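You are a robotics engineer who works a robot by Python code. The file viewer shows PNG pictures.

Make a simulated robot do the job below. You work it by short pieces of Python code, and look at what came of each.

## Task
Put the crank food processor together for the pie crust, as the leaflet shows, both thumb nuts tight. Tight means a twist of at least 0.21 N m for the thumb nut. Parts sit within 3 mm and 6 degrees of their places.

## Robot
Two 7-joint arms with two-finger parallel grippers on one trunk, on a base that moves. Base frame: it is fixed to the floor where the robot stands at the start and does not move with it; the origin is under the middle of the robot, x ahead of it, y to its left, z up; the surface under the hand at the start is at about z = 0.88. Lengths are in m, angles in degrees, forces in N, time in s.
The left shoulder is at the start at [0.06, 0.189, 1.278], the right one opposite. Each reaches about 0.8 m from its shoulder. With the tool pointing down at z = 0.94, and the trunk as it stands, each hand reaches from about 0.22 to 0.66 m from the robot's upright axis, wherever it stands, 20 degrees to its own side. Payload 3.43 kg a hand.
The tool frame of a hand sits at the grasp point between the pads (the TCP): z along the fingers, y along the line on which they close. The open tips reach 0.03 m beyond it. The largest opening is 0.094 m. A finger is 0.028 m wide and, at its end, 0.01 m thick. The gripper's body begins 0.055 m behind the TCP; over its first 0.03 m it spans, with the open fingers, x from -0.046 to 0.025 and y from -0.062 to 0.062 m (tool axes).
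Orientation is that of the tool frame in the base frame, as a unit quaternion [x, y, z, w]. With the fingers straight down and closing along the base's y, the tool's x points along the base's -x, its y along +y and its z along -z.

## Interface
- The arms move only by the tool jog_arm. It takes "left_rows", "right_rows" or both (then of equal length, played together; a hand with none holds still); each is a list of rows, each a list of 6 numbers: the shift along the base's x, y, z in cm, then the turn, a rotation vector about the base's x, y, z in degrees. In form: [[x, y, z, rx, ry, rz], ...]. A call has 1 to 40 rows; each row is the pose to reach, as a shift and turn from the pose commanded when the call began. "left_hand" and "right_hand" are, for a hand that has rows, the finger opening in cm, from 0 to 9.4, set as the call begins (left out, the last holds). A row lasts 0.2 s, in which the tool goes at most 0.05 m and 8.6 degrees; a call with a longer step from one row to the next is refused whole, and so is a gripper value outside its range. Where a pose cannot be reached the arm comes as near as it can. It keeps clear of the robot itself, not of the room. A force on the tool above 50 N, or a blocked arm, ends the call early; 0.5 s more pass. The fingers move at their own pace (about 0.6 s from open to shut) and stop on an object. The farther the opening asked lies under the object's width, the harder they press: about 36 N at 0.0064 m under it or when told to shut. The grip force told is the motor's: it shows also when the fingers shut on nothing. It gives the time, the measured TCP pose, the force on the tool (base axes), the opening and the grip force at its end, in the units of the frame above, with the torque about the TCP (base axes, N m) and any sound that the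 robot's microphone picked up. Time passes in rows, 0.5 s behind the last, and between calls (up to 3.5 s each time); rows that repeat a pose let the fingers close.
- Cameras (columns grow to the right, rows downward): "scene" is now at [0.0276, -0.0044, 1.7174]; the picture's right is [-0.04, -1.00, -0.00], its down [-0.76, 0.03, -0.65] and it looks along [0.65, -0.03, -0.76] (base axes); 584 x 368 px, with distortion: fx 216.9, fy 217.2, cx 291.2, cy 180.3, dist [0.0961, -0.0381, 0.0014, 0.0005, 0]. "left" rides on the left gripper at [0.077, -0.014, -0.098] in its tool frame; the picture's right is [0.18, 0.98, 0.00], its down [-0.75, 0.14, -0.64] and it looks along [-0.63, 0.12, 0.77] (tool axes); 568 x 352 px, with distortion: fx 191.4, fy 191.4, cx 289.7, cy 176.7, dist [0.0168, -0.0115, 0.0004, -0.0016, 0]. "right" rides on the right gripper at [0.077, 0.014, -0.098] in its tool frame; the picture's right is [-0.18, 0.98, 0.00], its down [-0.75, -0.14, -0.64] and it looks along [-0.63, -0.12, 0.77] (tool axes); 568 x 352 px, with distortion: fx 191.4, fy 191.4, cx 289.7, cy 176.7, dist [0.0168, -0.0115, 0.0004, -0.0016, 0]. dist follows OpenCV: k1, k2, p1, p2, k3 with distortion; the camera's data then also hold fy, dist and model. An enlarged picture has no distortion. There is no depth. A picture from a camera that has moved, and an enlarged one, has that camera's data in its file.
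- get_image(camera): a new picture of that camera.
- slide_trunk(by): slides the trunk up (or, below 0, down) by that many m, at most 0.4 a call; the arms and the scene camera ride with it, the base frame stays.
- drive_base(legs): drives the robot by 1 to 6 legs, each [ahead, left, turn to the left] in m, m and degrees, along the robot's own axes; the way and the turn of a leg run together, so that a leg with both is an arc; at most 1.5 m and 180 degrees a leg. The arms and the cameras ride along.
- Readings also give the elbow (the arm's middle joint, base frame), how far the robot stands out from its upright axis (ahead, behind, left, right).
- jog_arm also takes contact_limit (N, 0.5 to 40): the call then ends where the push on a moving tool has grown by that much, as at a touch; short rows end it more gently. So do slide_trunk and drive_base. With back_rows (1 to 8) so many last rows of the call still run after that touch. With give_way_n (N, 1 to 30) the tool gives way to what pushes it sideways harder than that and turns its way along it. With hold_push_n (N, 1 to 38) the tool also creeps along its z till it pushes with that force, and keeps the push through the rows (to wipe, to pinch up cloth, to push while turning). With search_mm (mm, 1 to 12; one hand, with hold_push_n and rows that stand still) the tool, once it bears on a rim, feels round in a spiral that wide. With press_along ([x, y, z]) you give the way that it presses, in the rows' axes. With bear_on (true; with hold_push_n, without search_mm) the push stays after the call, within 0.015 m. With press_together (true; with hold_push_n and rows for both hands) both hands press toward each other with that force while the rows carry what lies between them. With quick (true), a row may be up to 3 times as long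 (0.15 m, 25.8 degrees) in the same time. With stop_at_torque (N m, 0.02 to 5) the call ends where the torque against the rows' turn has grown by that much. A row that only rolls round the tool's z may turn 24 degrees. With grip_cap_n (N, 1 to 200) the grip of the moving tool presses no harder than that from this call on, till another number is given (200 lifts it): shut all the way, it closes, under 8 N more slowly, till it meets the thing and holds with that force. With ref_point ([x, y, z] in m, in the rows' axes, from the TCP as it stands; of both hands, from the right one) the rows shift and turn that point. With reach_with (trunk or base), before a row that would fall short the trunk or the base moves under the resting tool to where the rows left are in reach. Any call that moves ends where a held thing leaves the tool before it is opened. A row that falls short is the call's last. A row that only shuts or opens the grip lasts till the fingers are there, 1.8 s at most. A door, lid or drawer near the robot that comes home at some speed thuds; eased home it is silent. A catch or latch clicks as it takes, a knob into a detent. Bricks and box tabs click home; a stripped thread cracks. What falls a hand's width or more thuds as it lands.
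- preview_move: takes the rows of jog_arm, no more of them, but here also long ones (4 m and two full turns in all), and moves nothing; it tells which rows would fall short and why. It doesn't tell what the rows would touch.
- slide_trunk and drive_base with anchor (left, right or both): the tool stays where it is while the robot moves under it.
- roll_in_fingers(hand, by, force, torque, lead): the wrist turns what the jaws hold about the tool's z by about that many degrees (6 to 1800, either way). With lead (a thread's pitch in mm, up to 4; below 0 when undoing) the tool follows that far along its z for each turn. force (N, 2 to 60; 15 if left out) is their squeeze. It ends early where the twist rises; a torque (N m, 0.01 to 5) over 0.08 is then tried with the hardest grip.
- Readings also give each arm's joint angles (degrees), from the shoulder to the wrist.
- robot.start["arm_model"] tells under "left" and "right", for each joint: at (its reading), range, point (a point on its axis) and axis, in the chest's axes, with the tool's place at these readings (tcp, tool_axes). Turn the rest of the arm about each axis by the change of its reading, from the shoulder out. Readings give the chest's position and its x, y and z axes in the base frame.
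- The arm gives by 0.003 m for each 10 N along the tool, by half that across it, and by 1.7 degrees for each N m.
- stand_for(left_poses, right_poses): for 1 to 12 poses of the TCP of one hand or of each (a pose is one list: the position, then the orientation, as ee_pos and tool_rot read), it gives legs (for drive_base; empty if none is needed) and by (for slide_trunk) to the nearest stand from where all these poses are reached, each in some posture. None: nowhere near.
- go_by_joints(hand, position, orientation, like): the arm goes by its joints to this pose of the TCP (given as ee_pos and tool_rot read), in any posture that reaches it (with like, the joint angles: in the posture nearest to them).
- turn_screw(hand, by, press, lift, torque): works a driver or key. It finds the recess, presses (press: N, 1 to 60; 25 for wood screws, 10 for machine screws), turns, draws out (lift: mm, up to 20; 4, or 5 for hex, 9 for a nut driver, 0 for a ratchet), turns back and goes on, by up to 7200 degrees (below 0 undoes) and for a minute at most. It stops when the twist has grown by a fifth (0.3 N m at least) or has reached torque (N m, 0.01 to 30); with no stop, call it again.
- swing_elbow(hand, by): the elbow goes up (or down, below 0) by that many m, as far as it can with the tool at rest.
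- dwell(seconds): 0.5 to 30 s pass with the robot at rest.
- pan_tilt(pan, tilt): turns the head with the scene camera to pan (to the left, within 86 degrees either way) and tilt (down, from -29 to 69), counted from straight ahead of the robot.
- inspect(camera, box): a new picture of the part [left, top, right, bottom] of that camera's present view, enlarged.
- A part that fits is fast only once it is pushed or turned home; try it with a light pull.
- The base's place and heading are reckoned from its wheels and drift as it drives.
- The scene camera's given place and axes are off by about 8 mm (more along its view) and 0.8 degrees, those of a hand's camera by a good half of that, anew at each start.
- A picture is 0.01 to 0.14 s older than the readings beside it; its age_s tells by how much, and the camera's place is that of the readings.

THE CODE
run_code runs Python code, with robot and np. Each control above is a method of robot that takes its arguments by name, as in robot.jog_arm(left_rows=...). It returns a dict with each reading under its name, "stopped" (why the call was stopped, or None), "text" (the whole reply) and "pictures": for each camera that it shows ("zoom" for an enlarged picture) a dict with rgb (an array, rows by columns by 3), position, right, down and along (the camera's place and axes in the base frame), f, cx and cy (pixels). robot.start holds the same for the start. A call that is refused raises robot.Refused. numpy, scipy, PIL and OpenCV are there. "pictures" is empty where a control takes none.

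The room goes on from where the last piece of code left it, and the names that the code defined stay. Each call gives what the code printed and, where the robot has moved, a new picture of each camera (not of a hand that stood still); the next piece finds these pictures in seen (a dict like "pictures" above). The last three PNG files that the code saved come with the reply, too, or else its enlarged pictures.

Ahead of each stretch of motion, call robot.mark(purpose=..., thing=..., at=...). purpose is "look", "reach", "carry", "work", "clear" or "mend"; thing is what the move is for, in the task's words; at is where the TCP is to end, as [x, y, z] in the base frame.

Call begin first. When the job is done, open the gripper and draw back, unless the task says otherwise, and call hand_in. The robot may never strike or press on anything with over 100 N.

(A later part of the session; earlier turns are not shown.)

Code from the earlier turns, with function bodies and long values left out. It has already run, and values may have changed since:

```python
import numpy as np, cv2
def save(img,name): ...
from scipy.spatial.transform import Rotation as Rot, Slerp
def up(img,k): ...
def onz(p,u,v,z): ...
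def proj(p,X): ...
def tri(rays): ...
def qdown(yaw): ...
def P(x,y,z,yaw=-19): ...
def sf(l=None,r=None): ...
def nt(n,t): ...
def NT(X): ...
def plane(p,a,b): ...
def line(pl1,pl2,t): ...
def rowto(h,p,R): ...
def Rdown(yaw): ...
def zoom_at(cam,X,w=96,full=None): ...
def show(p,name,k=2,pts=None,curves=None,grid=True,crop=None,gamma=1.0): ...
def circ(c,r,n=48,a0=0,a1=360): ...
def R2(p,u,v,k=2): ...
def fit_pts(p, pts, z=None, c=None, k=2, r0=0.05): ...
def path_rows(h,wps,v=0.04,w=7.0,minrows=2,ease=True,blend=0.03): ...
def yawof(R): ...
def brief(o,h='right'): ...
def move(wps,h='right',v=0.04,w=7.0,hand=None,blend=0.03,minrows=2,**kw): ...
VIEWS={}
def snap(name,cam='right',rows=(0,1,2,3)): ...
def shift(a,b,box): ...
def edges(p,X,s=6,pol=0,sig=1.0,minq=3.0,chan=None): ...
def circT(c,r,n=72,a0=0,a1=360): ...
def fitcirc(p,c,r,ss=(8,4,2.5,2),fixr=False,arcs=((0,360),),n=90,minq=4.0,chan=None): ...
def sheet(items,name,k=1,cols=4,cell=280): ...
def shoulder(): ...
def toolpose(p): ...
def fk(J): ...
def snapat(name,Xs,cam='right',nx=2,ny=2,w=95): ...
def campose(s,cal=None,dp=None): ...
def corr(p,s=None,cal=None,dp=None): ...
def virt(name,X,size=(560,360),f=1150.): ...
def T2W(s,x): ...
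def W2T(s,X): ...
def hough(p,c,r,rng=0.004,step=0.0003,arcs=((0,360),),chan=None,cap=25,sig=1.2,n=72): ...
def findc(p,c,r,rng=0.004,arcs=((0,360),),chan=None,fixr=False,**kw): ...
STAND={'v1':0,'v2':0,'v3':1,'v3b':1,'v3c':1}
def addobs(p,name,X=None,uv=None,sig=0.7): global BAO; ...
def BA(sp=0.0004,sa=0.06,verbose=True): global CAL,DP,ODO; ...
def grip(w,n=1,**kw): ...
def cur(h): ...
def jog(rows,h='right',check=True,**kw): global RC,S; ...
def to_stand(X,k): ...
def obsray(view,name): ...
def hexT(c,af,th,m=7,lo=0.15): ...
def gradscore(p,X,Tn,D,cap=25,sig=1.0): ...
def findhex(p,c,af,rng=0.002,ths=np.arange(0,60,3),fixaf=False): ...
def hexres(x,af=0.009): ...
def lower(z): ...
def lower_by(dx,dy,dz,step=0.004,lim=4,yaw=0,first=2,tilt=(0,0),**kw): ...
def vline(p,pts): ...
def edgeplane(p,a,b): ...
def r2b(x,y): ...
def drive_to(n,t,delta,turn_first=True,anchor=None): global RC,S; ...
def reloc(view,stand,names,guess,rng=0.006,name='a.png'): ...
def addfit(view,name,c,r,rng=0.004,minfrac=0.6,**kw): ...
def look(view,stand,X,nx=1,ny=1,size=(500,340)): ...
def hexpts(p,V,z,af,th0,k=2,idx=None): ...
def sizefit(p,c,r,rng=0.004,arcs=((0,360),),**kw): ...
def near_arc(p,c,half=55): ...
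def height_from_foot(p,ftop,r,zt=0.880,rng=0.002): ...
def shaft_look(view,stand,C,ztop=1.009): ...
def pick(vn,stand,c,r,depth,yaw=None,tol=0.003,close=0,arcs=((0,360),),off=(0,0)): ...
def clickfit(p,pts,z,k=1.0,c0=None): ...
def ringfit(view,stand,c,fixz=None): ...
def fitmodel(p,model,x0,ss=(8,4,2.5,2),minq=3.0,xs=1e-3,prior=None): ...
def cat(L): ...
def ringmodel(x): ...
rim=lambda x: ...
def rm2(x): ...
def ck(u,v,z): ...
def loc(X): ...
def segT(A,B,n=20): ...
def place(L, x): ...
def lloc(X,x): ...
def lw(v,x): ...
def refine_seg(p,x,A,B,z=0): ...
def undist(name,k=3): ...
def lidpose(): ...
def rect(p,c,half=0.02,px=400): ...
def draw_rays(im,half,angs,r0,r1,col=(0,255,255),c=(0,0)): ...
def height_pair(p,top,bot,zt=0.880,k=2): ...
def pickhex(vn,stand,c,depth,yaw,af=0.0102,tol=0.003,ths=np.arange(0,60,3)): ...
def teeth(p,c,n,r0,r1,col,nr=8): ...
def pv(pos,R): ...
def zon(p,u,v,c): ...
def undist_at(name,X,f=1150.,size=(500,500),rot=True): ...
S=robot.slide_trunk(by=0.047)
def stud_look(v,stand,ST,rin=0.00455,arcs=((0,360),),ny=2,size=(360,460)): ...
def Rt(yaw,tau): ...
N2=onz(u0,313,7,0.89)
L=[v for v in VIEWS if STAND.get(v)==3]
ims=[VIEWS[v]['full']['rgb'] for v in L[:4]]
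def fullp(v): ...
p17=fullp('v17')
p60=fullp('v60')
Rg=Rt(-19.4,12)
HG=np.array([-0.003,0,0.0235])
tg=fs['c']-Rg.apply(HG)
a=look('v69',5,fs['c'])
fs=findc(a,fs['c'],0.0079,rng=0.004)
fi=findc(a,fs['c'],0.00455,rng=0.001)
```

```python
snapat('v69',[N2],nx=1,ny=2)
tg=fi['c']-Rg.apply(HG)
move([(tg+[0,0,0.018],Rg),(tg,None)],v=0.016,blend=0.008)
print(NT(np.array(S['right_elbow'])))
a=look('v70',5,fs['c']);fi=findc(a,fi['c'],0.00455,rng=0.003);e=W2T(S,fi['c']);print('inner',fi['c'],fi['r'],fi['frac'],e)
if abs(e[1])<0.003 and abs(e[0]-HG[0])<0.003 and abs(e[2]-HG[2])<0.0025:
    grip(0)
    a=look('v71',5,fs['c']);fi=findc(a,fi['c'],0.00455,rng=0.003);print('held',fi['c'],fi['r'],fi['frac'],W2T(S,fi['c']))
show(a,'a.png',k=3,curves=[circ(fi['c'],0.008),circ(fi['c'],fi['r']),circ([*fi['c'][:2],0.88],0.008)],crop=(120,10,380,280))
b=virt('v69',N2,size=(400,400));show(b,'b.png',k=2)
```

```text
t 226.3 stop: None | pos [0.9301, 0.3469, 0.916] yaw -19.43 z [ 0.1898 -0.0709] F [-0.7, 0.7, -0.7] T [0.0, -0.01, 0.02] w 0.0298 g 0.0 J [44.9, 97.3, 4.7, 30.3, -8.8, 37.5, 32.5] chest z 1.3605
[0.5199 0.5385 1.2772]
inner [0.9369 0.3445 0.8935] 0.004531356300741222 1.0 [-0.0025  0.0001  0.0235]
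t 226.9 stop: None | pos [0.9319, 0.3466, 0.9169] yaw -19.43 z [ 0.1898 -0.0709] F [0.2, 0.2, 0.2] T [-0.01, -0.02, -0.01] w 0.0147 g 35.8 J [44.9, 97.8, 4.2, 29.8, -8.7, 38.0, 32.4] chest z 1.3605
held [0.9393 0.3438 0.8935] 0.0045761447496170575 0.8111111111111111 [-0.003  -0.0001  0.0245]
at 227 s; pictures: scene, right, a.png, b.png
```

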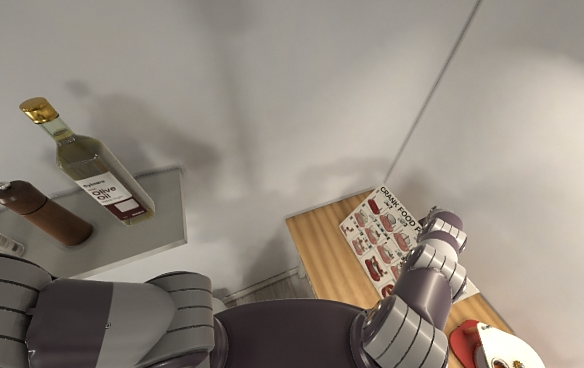

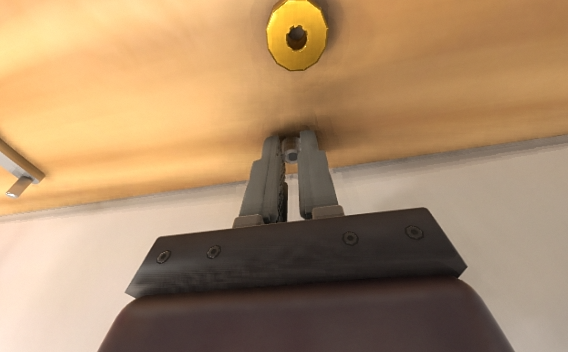

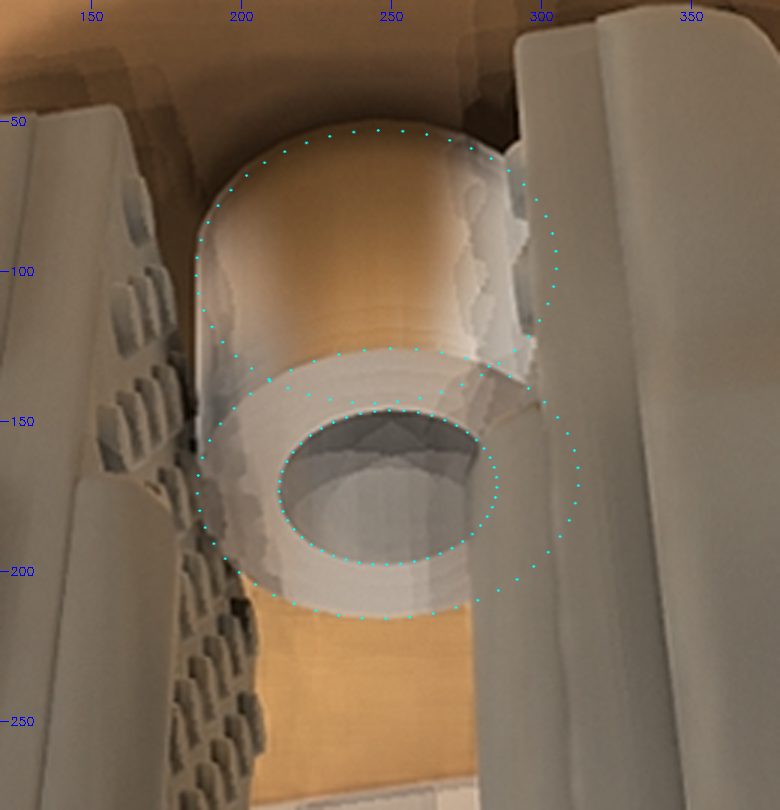

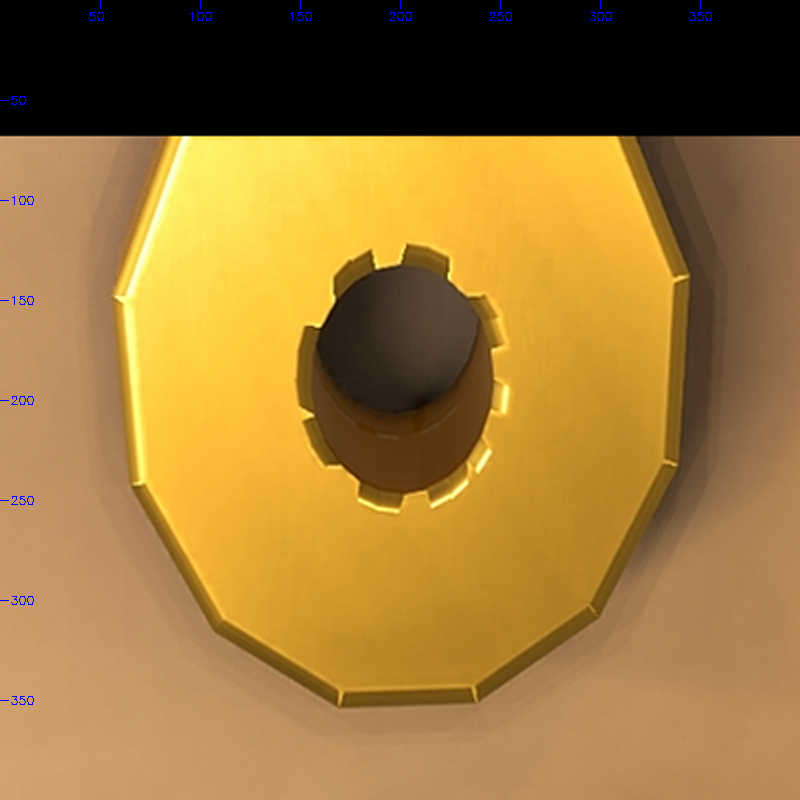

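```python
snapat('v71',[N2],nx=2,ny=2)
HP=np.array([-0.0028,0.0,0.024]);R0=Rot.from_quat(S['right_tool_rot'])
Rz=lambda a:Rot.from_euler('z',a,degrees=True)
LS=np.array([0.7185,0.0905,1.0275]);Rp=Rz(69.4)*Rg
tg=LS-Rp.apply(HP)
robot.mark(purpose='carry',thing='steel spacer',at=[tg[0],tg[1],1.029])
P=lambda n,t,z:np.r_[nt(n,t)[:2],z]
move([(P(0.755,0.632,1.0),None),(P(0.745,0.55,1.10),None),(P(0.725,0.41,1.11),Rz(22)*Rg),([tg[0],tg[1],1.105],Rp),([tg[0],tg[1],1.085],None)],v=0.034,w=7.5,blend=0.025)
a,ft,fi=stud_look('v72',5,LS)
```

```text
t 232.0 stop: None | pos [0.7127, 0.0854, 1.0857] yaw 49.99 z [0.1361 0.16  ] F [-0.1, -0.3, 0.1] T [0.02, 0.0, -0.01] w 0.0147 g 35.7 J [89.5, 32.5, 39.8, 80.1, 25.4, 29.5, -110.3] chest z 1.3619
tip [0.7205 0.092  1.0275] 0.00298 0.98
bore [0.7176 0.0911 1.0628] 0.00457 0.69 [-0.0025  0.      0.0239]
delta [ 0.0029  0.0008 -0.0353]
at 232 s; pictures: scene, right, a.png
```

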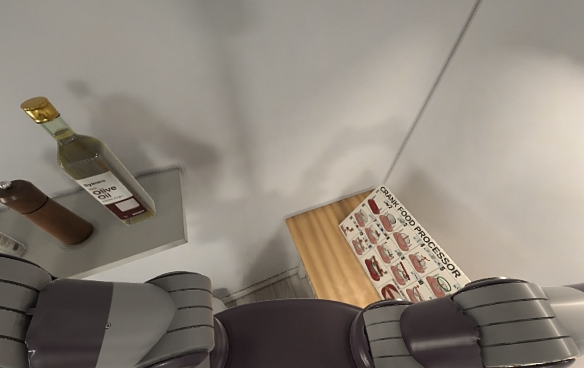

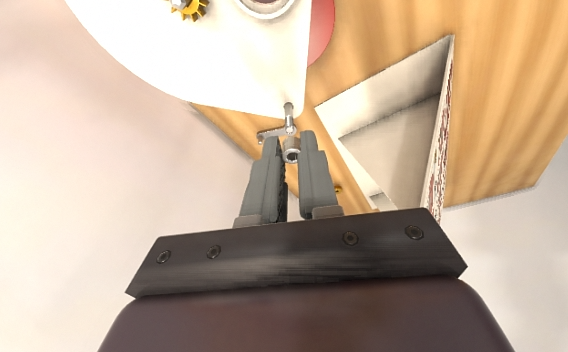

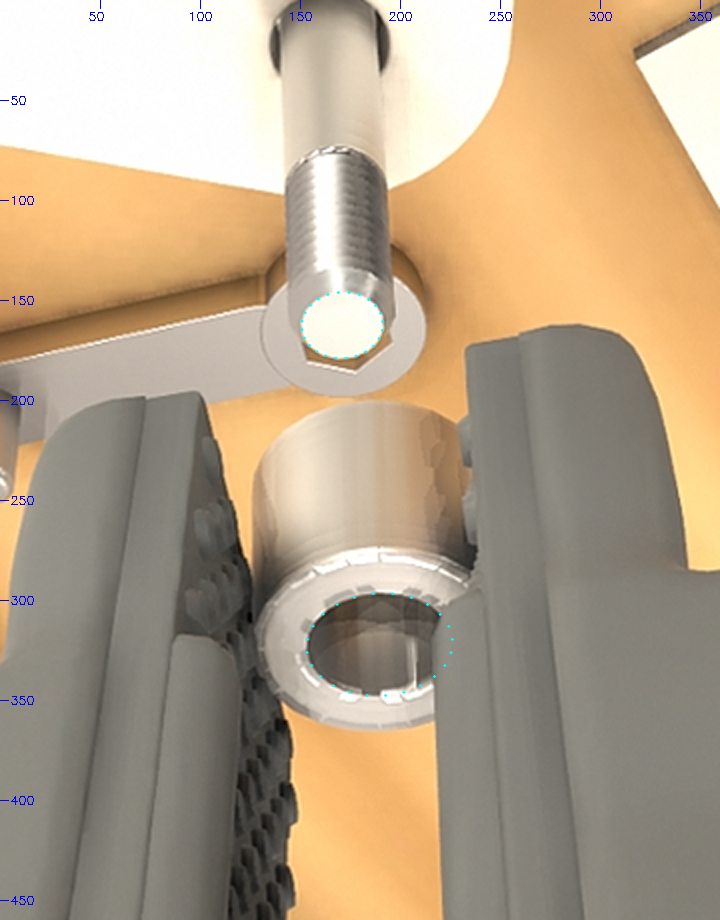

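```python
snapat('v72',[[0.7205,0.092,0.992]],nx=1,ny=1)
b=virt('v72',[0.7205,0.092,1.005],size=(300,360))
hl=findc(b,[0.7205,0.092,0.992],0.005,rng=0.003,arcs=((120,170),(290,340),(170,290)));print(hl['c'],hl['r'],hl['frac'])
show(b,'a.png',k=3,curves=[circ(hl['c'],hl['r'],30),circ([*ft['c'][:2],0.992],0.004,20),circ(ft['c'],0.003,20)])
print(S['right_joint angles'],NT(np.array(S['right_elbow'])))
```

```text
[0.7198 0.0915 0.992 ] 0.004984958443710143 1.0
[89.5, 32.5, 39.8, 80.1, 25.4, 29.5, -110.3] [0.4776 0.3282 1.5109]
at 232 s; pictures: a.png
```

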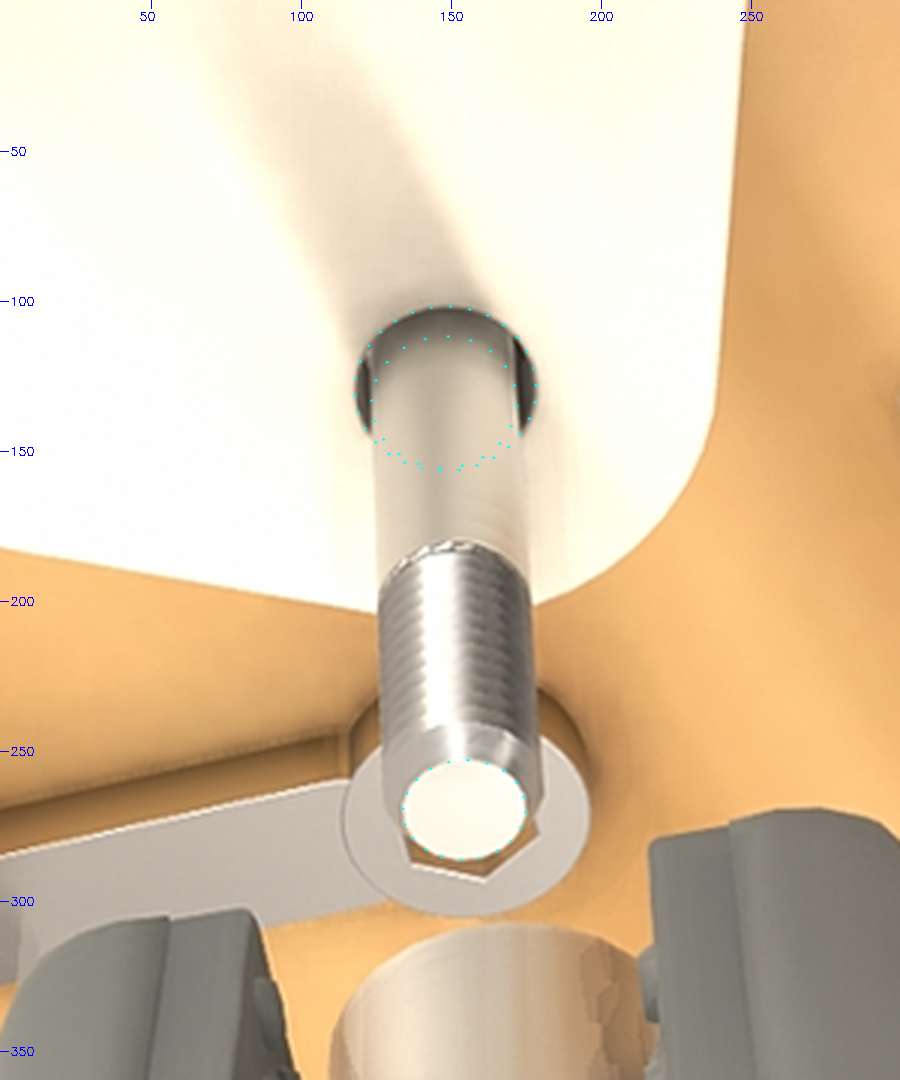

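```python
lower_by(0.0027,0.0007,0.0595,step=0.005,lim=6)
g=T2W(S,HP);print('top',g)
a=look('v73',5,g,ny=2,size=(400,460));show(a,'a.png',k=2)
```

```text
t 233.7 stop: stopped in row 6 (right hand): the force on the tool changed by as much as was asked; the commanded pose now lies on the row's line, as far along as the tool got | pos [0.7173, 0.084, 1.0659] yaw 49.98 z [0.1353 0.1618] F [-0.2, 0.8, 0.3] T [0.03, 0.05, 0.02] w 0.0147 g 36.0 J [89.1, 36.1, 40.2, 77.3, 26.4, 28.3, -111.1] chest z 1.3618
   >> stopped in row 6 (right hand): the force on the tool changed by as much as was asked; the commanded pose now lies on the row's line, as far along as the tool got
sank 0.0198
top [0.7223 0.09   1.043 ]
at 234 s; pictures: scene, right, a.png
```

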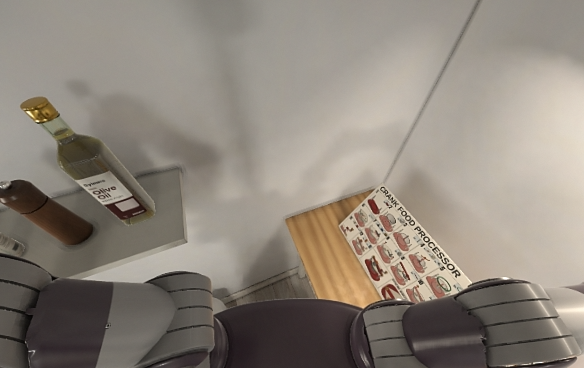

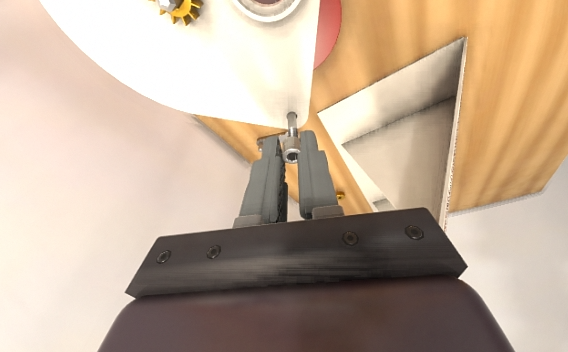

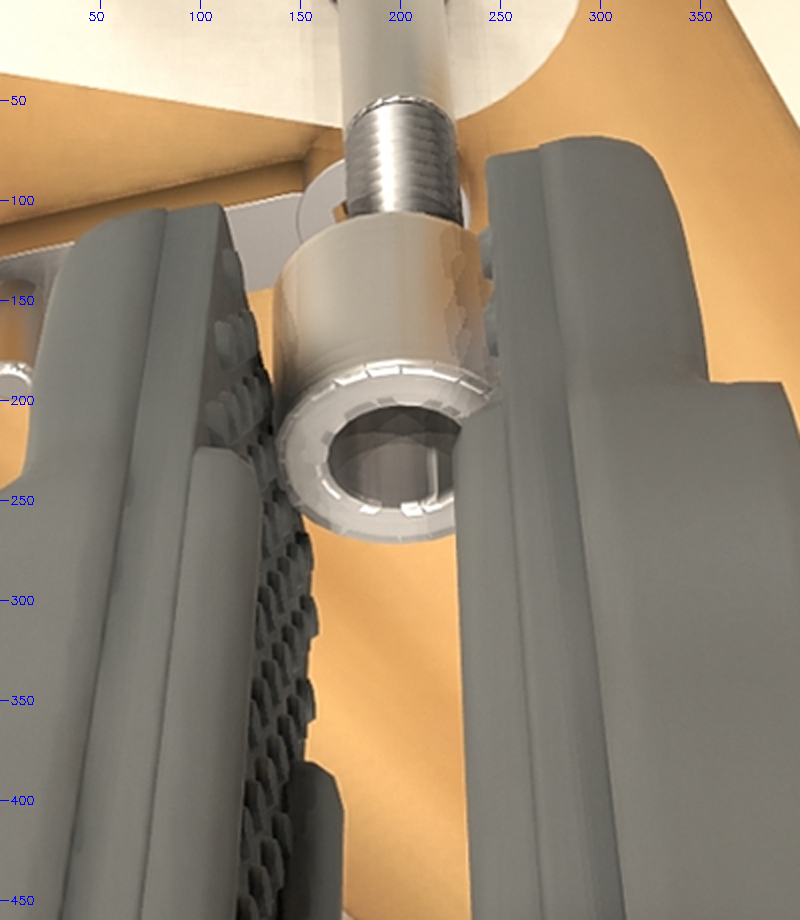

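```python
snapat('v73',[[0.7205,0.092,0.992]],nx=1,ny=1)
b=virt('v73',[0.7205,0.092,1.015],size=(300,460))
hl2=findc(b,hl['c'],0.005,rng=0.003,arcs=((120,340),));print('hole',hl2['c'],hl2['r'],hl2['frac'],hl2['c']-hl['c'])
fi=findc(b,T2W(S,HP),0.00455,rng=0.0015);print('bore',fi['c'],fi['r'],fi['frac'],W2T(S,fi['c']))
st=np.array([0.7203,0.0918,0])+hl2['c']-hl['c'];print('delta',st-fi['c'])
show(b,'a.png',k=2,curves=[circ(hl2['c'],hl2['r'],30),circ([*st[:2],1.011],0.004,20),circ(fi['c'],fi['r'],20),circ(fi['c']-[0,0,0.014],0.008,30)])
```

```text
hole [0.721  0.0906 0.992 ] 0.005010549209020249 1.0 [ 0.0011 -0.0009  0.    ]
bore [0.7221 0.0898 1.043 ] 0.004572331620767201 0.6888888888888889 [-0.0025 -0.      0.0239]
delta [-0.0007  0.0011 -1.043 ]
at 234 s; pictures: a.png
```

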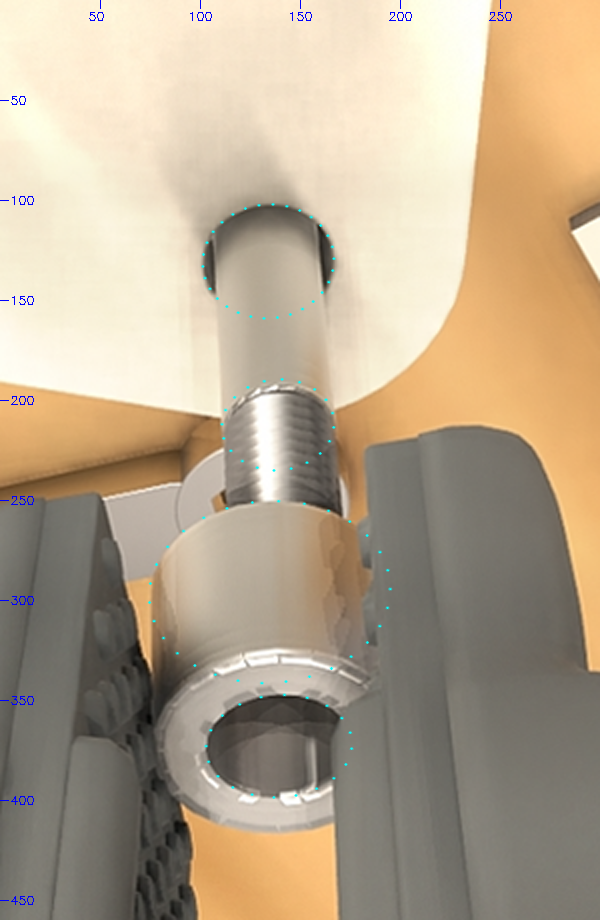

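```python
lower_by(-0.0007,0.0011,0.039,step=0.004,lim=8,first=1)
g=T2W(S,HP);print('top',g)
a=look('v74',5,g,ny=2,size=(400,460));show(a,'a.png',k=2)
```

```text
t 236.1 stop: None | pos [0.7141, 0.0861, 1.028] yaw 50.02 z [0.1405 0.1599] F [0.4, -1.2, 6.5] T [0.02, 0.0, 0.02] w 0.0146 g 36.2 J [89.0, 41.4, 42.1, 73.2, 29.5, 25.4, -114.4] chest z 1.3627
sank 0.0379
top [0.7192 0.092  1.0051]
at 236 s; pictures: scene, right, a.png
```

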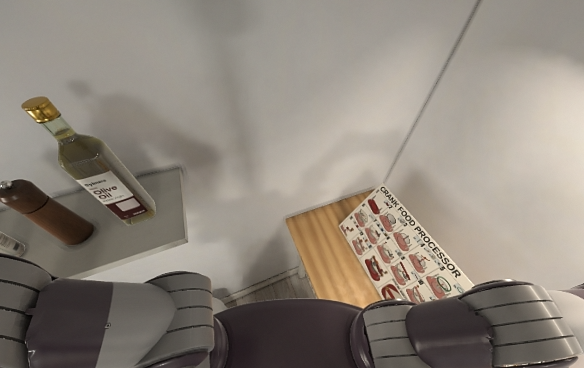

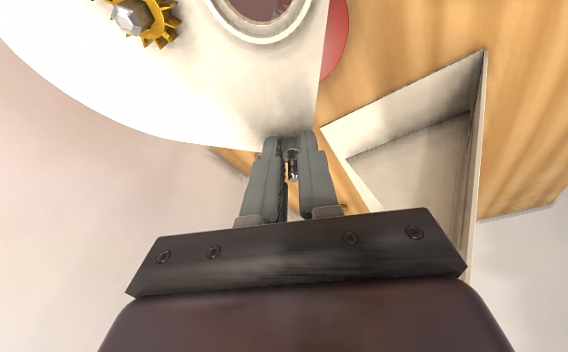

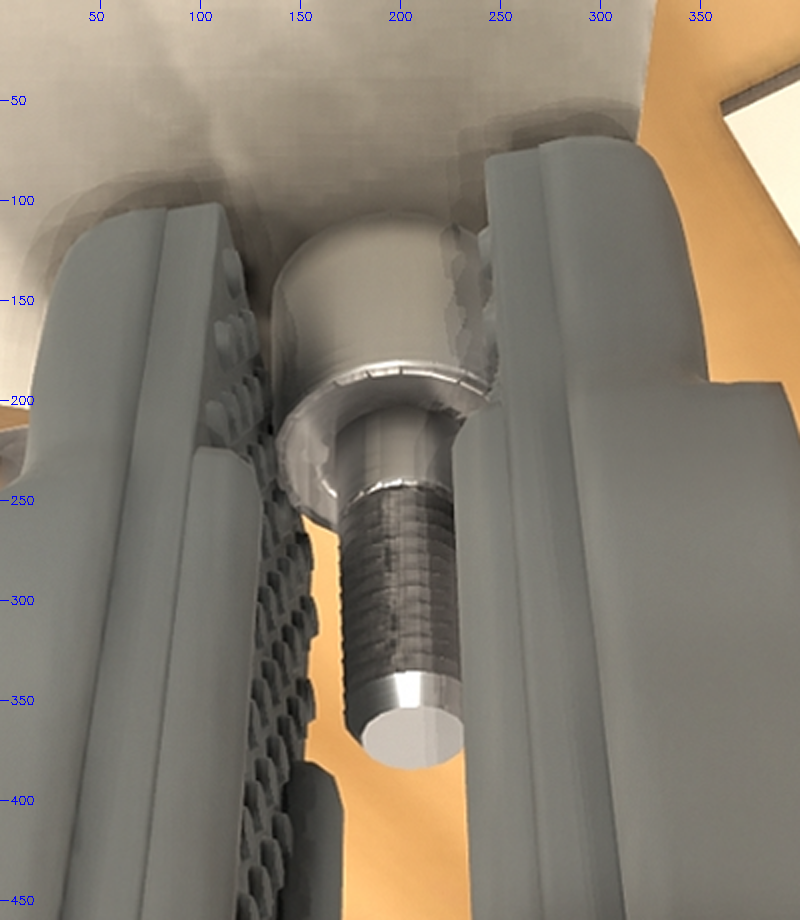

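```python
sh=NT(shoulder())
def pvs(ns,ts,n,t,z,R):
    X=P(n+sh[0]-ns,t+sh[1]-ts,z);return pv(X,R)[:170]
for ns,ts in ((0.21,0.02),(0.19,0.03),(0.18,0.0),(0.17,0.03)):
    print('--',ns,ts)
    for yw in (-19,30,70,-70):
        print(yw,pvs(ns,ts,0.278,-0.088,0.915,Rdown(yw)),'|',pvs(ns,ts,0.278,-0.088,0.97,Rdown(yw))[:60])
    print('centre',pvs(ns,ts,0.663,0.229,1.03,Rdown(77)),pvs(ns,ts,0.663,0.229,1.12,Rdown(77)))
```

```text
-- 0.21 0.02
-19 right hand would fall short: row 1 (row 1: joint 3, 7 at its end (1 is at the shoulder); short by 0.118 m and 24.0 degrees; another posture of the arm reaches the last po | right hand would fall short: row 1 (row 1: joint 3, 7 at its
30 right hand would fall short: row 1 (row 1: joint 3, 7 at its end (1 is at the shoulder); short by 0.121 m and 8.0 degrees; another posture of the arm reaches the last pos | right hand would fall short: row 1 (row 1: joint 3, 7 at its
70 right hand would fall short: row 1 (row 1: joint 3, 7 at its end (1 is at the shoulder); short by 0.122 m and 8.0 degrees; another posture of the arm reaches the last pos | right hand would fall short: row 1 (row 1: joint 3, 7 at its
-70 right hand would fall short: row 1 (row 1: joint 3, 7 at its end (1 is at the shoulder); short by 0.094 m and 32.0 degrees; another posture of the arm reaches the last po | right hand would fall short: row 1 (row 1: joint 3, 7 at its
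centre every row is in reach every row is in reach
-- 0.19 0.03
-19 right hand would fall short: row 1 (row 1: joint 3, 7 at its end (1 is at the shoulder); short by 0.095 m and 20.0 degrees; another posture of the arm reaches the last po | right hand would fall short: row 1 (row 1: joint 3, 7 at its
30 right hand would fall short: row 1 (row 1: joint 3, 7 at its end (1 is at the shoulder); short by 0.096 m and 6.0 degrees; another posture of the arm reaches the last pos | right hand would fall short: row 1 (row 1: joint 3, 7 at its
70 right hand would fall short: row 1 (row 1: joint 3, 7 at its end (1 is at the shoulder); short by 0.097 m and 6.0 degrees; another posture of the arm reaches the last pos | right hand would fall short: row 1 (row 1: joint 3, 7 at its
-70 right hand would fall short: row 1 (row 1: joint 3, 7 at its end (1 is at the shoulder); short by 0.065 m and 23.0 degrees; another posture of the arm reaches the last po | right hand would fall short: row 1 (row 1: joint 3, 5, 7 at 
centre every row is in reach every row is in reach
-- 0.18 0.0
-19 right hand would fall short: row 1 (row 1: joint 3, 7 at its end (1 is at the shoulder); short by 0.098 m and 21.0 degrees; another posture of the arm reaches the last po | right hand would fall short: row 1 (row 1: joint 3 at its en
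30 right hand would fall short: row 1 (row 1: joint 3, 7 at its end (1 is at the shoulder); short by 0.1 m and 8.0 degrees; another posture of the arm reaches the last pose; | right hand would fall short: row 1 (row 1: joint 3, 7 at its
70 right hand would fall short: row 1 (row 1: joint 3, 7 at its end (1 is at the shoulder); short by 0.102 m and 8.0 degrees; another posture of the arm reaches the last pos | right hand would fall short: row 1 (row 1: joint 3, 7 at its
-70 right hand would fall short: row 1 (row 1: joint 3, 5 at its end (1 is at the shoulder); short by 0.055 m and 20.0 degrees; another posture of the arm reaches the last po | right hand would fall short: row 1 (row 1: joint 3, 5 at its
centre every row is in reach every row is in reach
-- 0.17 0.03
-19 right hand would fall short: row 1 (row 1: joint 3, 7 at its end (1 is at the shoulder); short by 0.071 m and 16.0 degrees; another posture of the arm reaches the last po | right hand would fall short: row 1 (row 1: joint 3 at its en
30 right hand would fall short: row 1 (row 1: joint 3, 7 at its end (1 is at the shoulder); short by 0.077 m and 5.0 degrees; another posture of the arm reaches the last pos | right hand would fall short: row 1 (row 1: joint 3, 7 at its
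70 right hand would fall short: row 1 (row 1: joint 3, 7 at its end (1 is at the shoulder); short by 0.079 m and 5.0 degrees; another posture of the arm reaches the last pos | right hand would fall short: row 1 (row 1: joint 3, 7 at its
-70 right hand would fall short: row 1 (row 1: joint 3, 5, 7 at its end (1 is at the shoulder); short by 0.048 m and 18.0 degrees; another posture of the arm reaches the last | right hand would fall short: row 1 (row 1: joint 3, 5 at its
centre every row is in reach every row is in reach
at 236 s; pictures: scene
```

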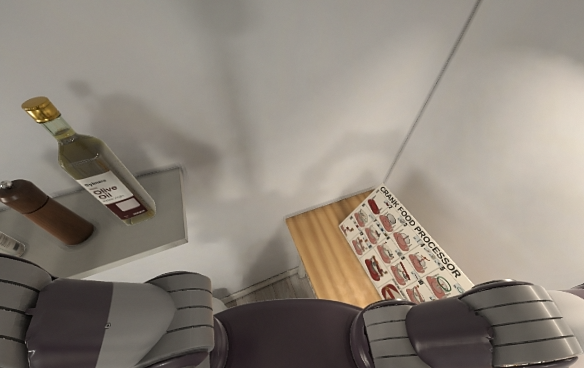

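```python
am=robot.start['arm_model']['right']
print(am)
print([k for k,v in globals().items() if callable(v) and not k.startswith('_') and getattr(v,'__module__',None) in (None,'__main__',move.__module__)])
```

```text
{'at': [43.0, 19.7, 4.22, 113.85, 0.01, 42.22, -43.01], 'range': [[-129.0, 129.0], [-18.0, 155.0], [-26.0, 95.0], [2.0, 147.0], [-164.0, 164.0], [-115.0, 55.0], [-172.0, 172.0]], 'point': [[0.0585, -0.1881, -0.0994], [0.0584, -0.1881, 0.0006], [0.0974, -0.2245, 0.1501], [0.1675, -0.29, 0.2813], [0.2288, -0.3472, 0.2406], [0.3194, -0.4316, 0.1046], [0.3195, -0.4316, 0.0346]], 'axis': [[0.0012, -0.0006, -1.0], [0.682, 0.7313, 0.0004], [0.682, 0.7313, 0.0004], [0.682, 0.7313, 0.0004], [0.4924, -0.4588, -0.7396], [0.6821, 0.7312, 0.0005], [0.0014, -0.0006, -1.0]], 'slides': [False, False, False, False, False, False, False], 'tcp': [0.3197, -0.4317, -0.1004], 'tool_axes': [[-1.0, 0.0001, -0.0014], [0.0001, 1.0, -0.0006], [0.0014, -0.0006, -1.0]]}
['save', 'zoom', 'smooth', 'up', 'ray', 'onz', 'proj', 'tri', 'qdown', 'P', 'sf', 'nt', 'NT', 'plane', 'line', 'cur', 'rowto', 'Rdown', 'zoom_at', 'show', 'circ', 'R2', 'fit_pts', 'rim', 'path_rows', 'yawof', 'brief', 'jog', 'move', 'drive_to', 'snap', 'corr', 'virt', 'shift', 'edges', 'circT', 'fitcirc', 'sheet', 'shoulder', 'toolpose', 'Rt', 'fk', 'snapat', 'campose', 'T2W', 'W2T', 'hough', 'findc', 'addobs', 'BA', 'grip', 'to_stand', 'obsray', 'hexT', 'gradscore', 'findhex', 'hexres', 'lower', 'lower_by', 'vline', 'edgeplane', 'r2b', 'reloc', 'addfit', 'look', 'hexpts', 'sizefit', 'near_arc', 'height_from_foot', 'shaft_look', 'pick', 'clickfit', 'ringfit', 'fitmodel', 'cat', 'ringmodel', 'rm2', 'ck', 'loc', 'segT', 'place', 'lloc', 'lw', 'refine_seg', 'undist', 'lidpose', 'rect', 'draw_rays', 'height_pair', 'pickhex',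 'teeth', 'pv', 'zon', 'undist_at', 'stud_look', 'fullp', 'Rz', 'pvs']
at 236 s; pictures: none, as the robot has not moved
```

```python
for k,v in list(globals().items()):
    if callable(v) and hasattr(v,'__code__'):
        nm=set(v.__code__.co_names)
        for c in v.__code__.co_consts:
            if hasattr(c,'co_names'): nm|=set(c.co_names)
        if {'P','Rt'}&nm: print(k,{'P','Rt'}&nm)
def pv2(L):
    p0,R0=cur('right')
    return robot.preview_move(right_rows=[[*map(float,(np.array(pos)-p0)*100),*map(float,(R*R0.inv()).as_rotvec(degrees=True))] for pos,R in L])['text']
def pvs(ns,ts,L):
    return pv2([(P(n+sh[0]-ns,t+sh[1]-ts,z),Rdown(y)) for n,t,z,y in L])[:230]
for ns,ts in ((0.21,0.02),(0.19,0.03),(0.18,0.0),(0.17,0.03)):
    print('--',ns,ts)
    for yw in (-19,30,70):
        print(yw,pvs(ns,ts,[(0.62,0.05,1.1,50),(0.45,-0.1,1.03,yw),(0.278,-0.088,0.99,yw),(0.278,-0.088,0.915,yw)]))
```

```text
pvs {'P'}
-- 0.21 0.02
-19 every row is in reach
30 every row is in reach
70 every row is in reach
-- 0.19 0.03
-19 every row is in reach
30 every row is in reach
70 every row is in reach
-- 0.18 0.0
-19 every row is in reach
30 every row is in reach
70 every row is in reach
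-- 0.17 0.03
-19 every row is in reach
30 every row is in reach
70 every row is in reach
at 236 s; pictures: scene
```

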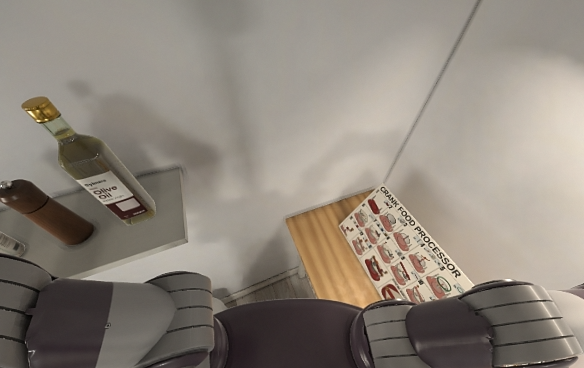

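```python
L=[]
for v in VIEWS:
    V=VIEWS[v]
    if V['full'].get('fy') and 'right_ee_pos' in V['S']:
        q=fullp(v);X=np.array([[0.535,-0.395,0.902],[0.435,-0.365,0.902],[0.335,-0.335,0.902]])
        if (((X-q['position'])@q['along'])>0.05).all():
            uv=proj(q,X)
            if ((uv>0)&(uv<[568,352])).all(): print(v,STAND.get(v),uv.round().tolist(),q['position'].round(3))
p=fullp('v57')
im=rect(p,[0.44,-0.36,0.902],0.15,1000);save(im,'a.png')
save(virt('v57',[0.46,-0.37,0.902],size=(1300,560))['rgb'],'b.png')
```

```text
v10 2 [[344.0, 211.0], [348.0, 171.0], [354.0, 110.0]] [ 0.214 -0.377  1.159]
v11 2 [[294.0, 241.0], [316.0, 207.0], [351.0, 154.0]] [ 0.206 -0.417  1.105]
v24 4 [[245.0, 277.0], [228.0, 248.0], [202.0, 203.0]] [ 0.216 -0.168  1.062]
v25 4 [[241.0, 308.0], [221.0, 282.0], [186.0, 239.0]] [ 0.216 -0.171  1.011]
v26 4 [[241.0, 309.0], [220.0, 284.0], [186.0, 241.0]] [ 0.216 -0.17   1.01 ]
v29 4 [[195.0, 172.0], [116.0, 189.0], [50.0, 203.0]] [ 0.692 -0.337  1.065]
v30a 4 [[171.0, 209.0], [75.0, 226.0], [3.0, 238.0]] [ 0.69  -0.336  1.013]
v30b 4 [[170.0, 208.0], [74.0, 225.0], [1.0, 237.0]] [ 0.689 -0.337  1.013]
v34 4 [[320.0, 225.0], [364.0, 175.0], [442.0, 86.0]] [ 0.305 -0.467  1.074]
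v35 4 [[324.0, 258.0], [380.0, 207.0], [491.0, 104.0]] [ 0.308 -0.465  1.023]
v40 4 [[525.0, 38.0], [440.0, 151.0], [391.0, 212.0]] [ 0.566 -0.215  1.083]
v42 4 [[531.0, 41.0], [443.0, 155.0], [393.0, 215.0]] [ 0.567 -0.215  1.078]
v43 4 [[255.0, 256.0], [216.0, 252.0], [174.0, 247.0]] [0.664 0.108 1.165]
v44 4 [[250.0, 275.0], [207.0, 270.0], [162.0, 266.0]] [0.665 0.105 1.119]
at 236 s; pictures: a.png, b.png
```

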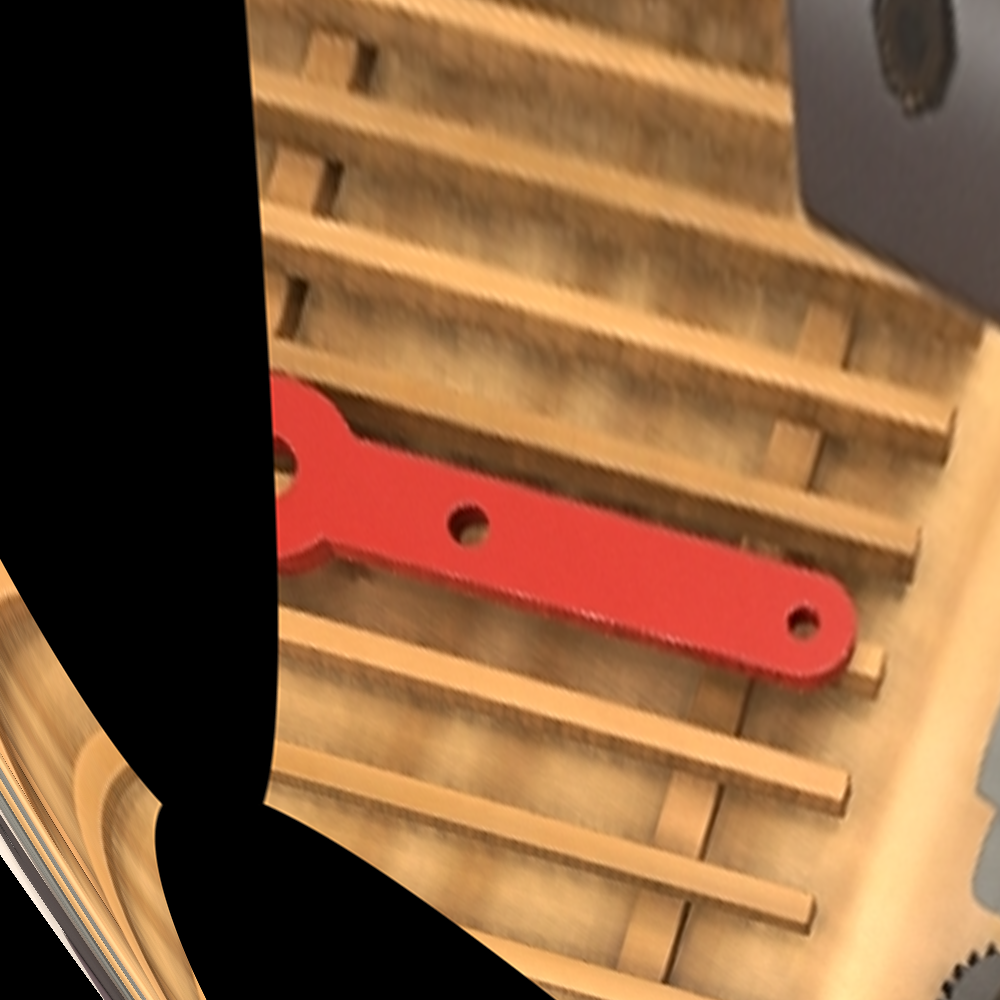

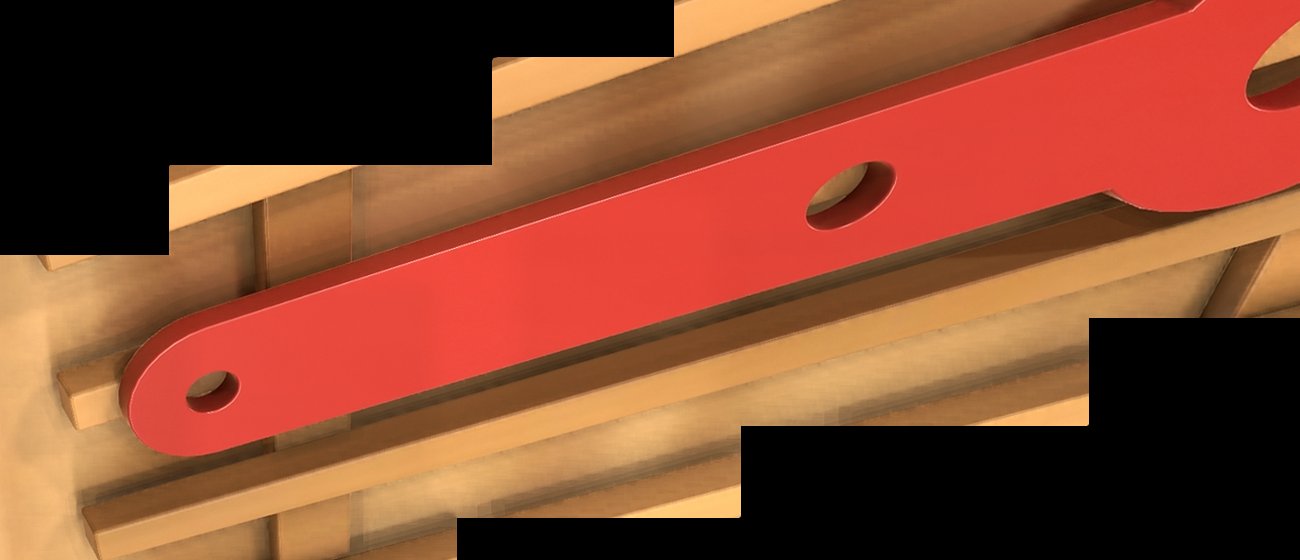

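```python
p0=np.array(S['right_ee_pos'])
robot.mark(purpose='clear',thing='steel spacer',at=list(P(0.635,0.22,1.115)))
jog([[0]*6]+path_rows('right',[(p0+[0,0,0.055],None),(P(0.645,0.30,1.11),Rt(30,7)),(P(0.635,0.22,1.115),Rdown(-14))],v=0.035,w=8,blend=0.015),right_hand=3.0)
robot.mark(purpose='reach',thing='bridge',at=[0.42,-0.363,0.927])
drive_to(-0.011,0.025,70.6,anchor='right')
```

```text
t 240.2 stop: None | pos [0.6722, -0.0034, 1.1129] yaw -13.78 z [0.0027 0.0057] F [-0.4, -0.5, -1.1] T [0.01, -0.02, 0.02] w 0.0296 g 0.0 J [96.3, 35.7, 30.1, 80.2, 0.5, 33.9, -31.5] chest z 1.3604
[[-0.38329812825054577, -0.06968513139564393, 0]]
t 248.2 stop: None | pos [0.6771, 0.0108, 1.112] yaw -13.78 z [-0.002   0.0002] F [0.0, 0.1, -0.2] T [0.01, 0.0, -0.01] w 0.0296 g 0.1 J [46.9, 47.8, 22.5, 65.5, 0.0, 44.0, 18.3] chest z 1.362
[-0.0008, 0.0401, 51.8] [-0.0141  0.0375 51.8   ] [0.45, 0.262, 0.429, 0.604] shoulder [0.1837 0.0334 1.3618]
at 248 s; pictures: scene, right, left
```

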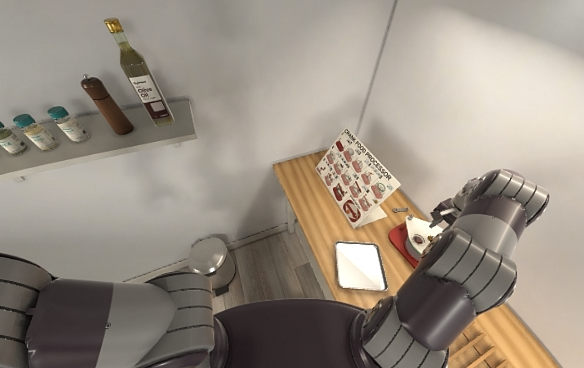

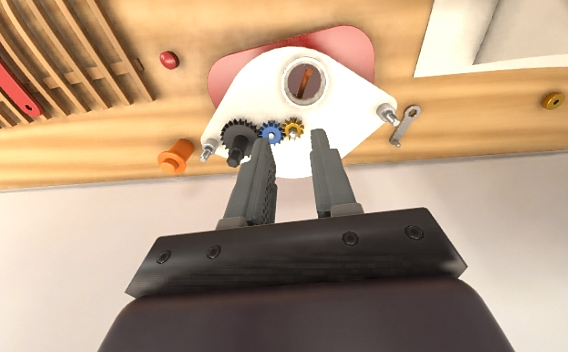

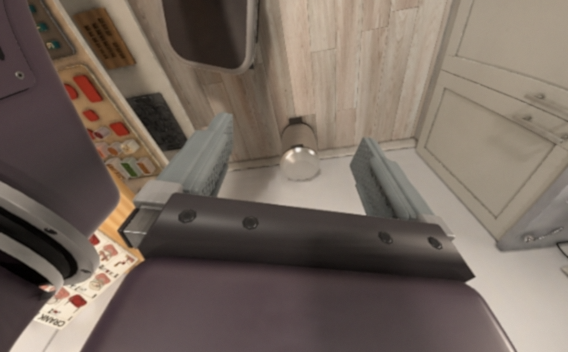

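```python
u0=corr(robot.get_image(camera='right')['pictures']['right'])
gL=onz(u0,396,123,1.0275);gR=onz(u0,203.5,158,1.0275);gH=onz(u0,233,163,1.046);gY=onz(u0,293,130,1.002);gC=onz(u0,304,82,0.997);gCap=onz(u0,169,60,0.89);gB=onz(u0,30,108,0.902)
snapat('v75',[gL-[0,0,0.012],gR-[0,0,0.012],gH-[0,0,0.03],gY,gC,gCap,gB],nx=1,ny=1);STAND['v75']=6
its=[];M={}
for n,g,r in (('L',gL,0.00303),('R',gR,0.00303),('collar',gC,0.0216),('bh',gB,0.005)):
    p=virt('v75',g,size=(340,340));f=findc(p,g,r,rng=0.003);M[n]=f['c'];print(n,f['c'],round(f['r'],5),round(f['frac'],2));its.append((p,[circ(f['c'],f['r'],24)],n,f['c']))
p=virt('v75',gH,size=(340,340));fx=findhex(p,gH,0.012,rng=0.003);print('hex',fx['c'],fx['af'],fx['th'],fx['frac']);its.append((p,[fx['curve']],'hex',fx['c']));M['hex']=fx['c']
sheet(its,'a.png',cols=5,cell=220)
d=M['R']-M['L'];print('axis',np.degrees(np.arctan2(d[1],d[0])),np.linalg.norm(d))
show(virt('v75',(gH+gY)/2-[0,0,0.02],size=(760,400)),'b.png',k=1.6,gamma=0.8)
```

```text
L [0.7226 0.1041 1.0275] 0.00296 0.99
R [ 0.6782 -0.1013  1.0275] 0.00296 0.98
collar [0.6597 0.0331 0.997 ] 0.02153 0.99
bh [ 0.5296 -0.3908  0.902 ] 0.00484 0.98
hex [ 0.6864 -0.0604  1.046 ] 0.012107874727186883 47.69344824619057 0.9523809523809523
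axis -102.1895108586481 0.21008736183842752
at 248 s; pictures: a.png, b.png
```

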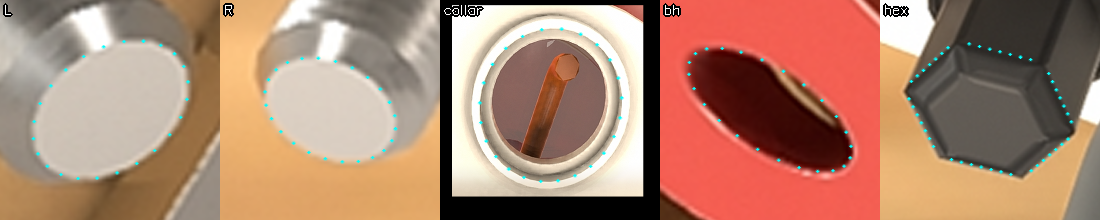

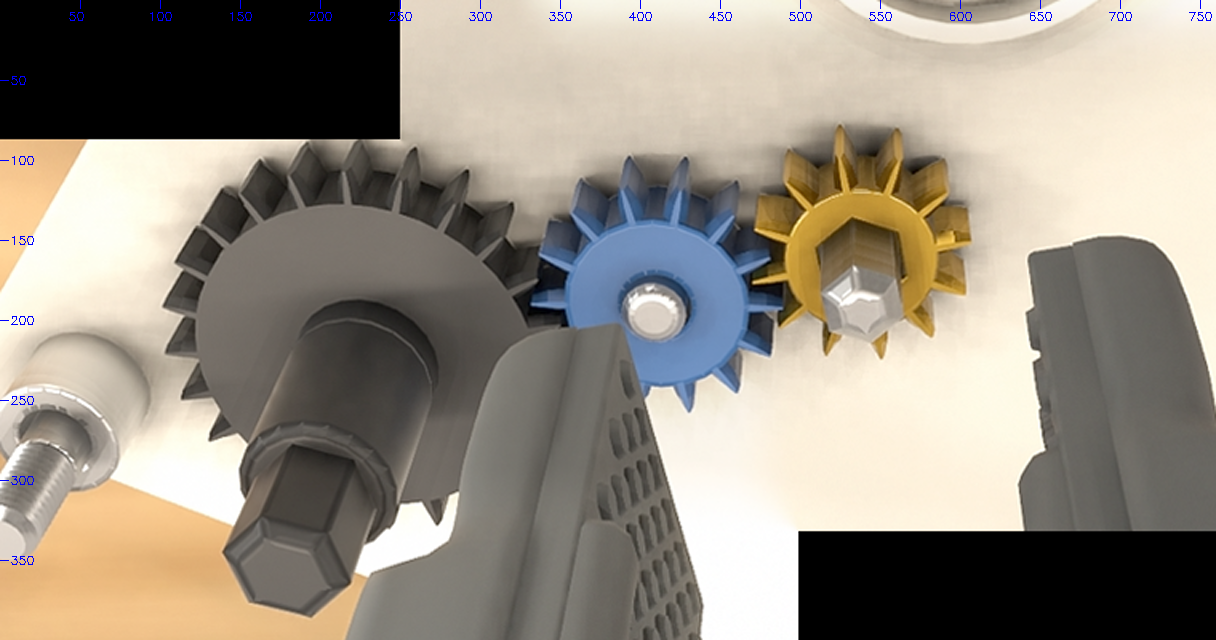

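```python
G=np.array([0.4168,-0.3595,0.902])
move([([0.55,-0.18,1.10],None),([G[0],G[1],1.02],Rdown(-15.5)),([G[0],G[1],0.972],None)],v=0.04,blend=0.03,hand=4.8)
def bridge_pts(c,ang):
    e=np.array([np.cos(np.radians(ang)),np.sin(np.radians(ang)),0]);return {k:np.array(c)+e*x for k,x in (('l',-0.105),('c',0),('b',0.064),('r',0.105))}
Bp=bridge_pts([0.4284,-0.3627,0.902],164.5)
snapat('v76',[Bp['c'],Bp['b'],(Bp['c']+Bp['b'])/2,(Bp['c']+Bp['l'])/2,Bp['l']*0.8+Bp['c']*0.2],nx=1,ny=1);STAND['v76']=6
a=virt('v76',Bp['c']*0.8+Bp['b']*0.2,size=(500,1200))
fc=findc(a,Bp['c'],0.0066,rng=0.004);print('centre',fc['c'],fc['r'],fc['frac'])
fb=findc(a,Bp['b'],0.0097,rng=0.004);print('big',fb['c'],fb['r'],fb['frac'])
d=fb['c']-fc['c'];print(np.degrees(np.arctan2(d[1],d[0])),np.linalg.norm(d))
show(a,'a.png',k=1,curves=[circ(fc['c'],fc['r']),circ(fb['c'],fb['r'])])
```

```text
t 251.6 stop: None | pos [0.415, -0.3591, 0.9734] yaw -15.51 z [0.0023 0.0017] F [0.6, 0.2, 0.0] T [-0.01, -0.02, 0.02] w 0.0474 g 0.1 J [106.7, 52.5, 36.8, 72.9, 0.4, 17.7, -40.0] chest z 1.3608
centre [ 0.43   -0.3646  0.902 ] 0.006346789916251792 0.9222222222222223
big [ 0.3683 -0.3474  0.902 ] 0.009985459949339501 0.7555555555555555
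164.44709493494165 0.06401612090692302
at 252 s; pictures: scene, right, a.png
```

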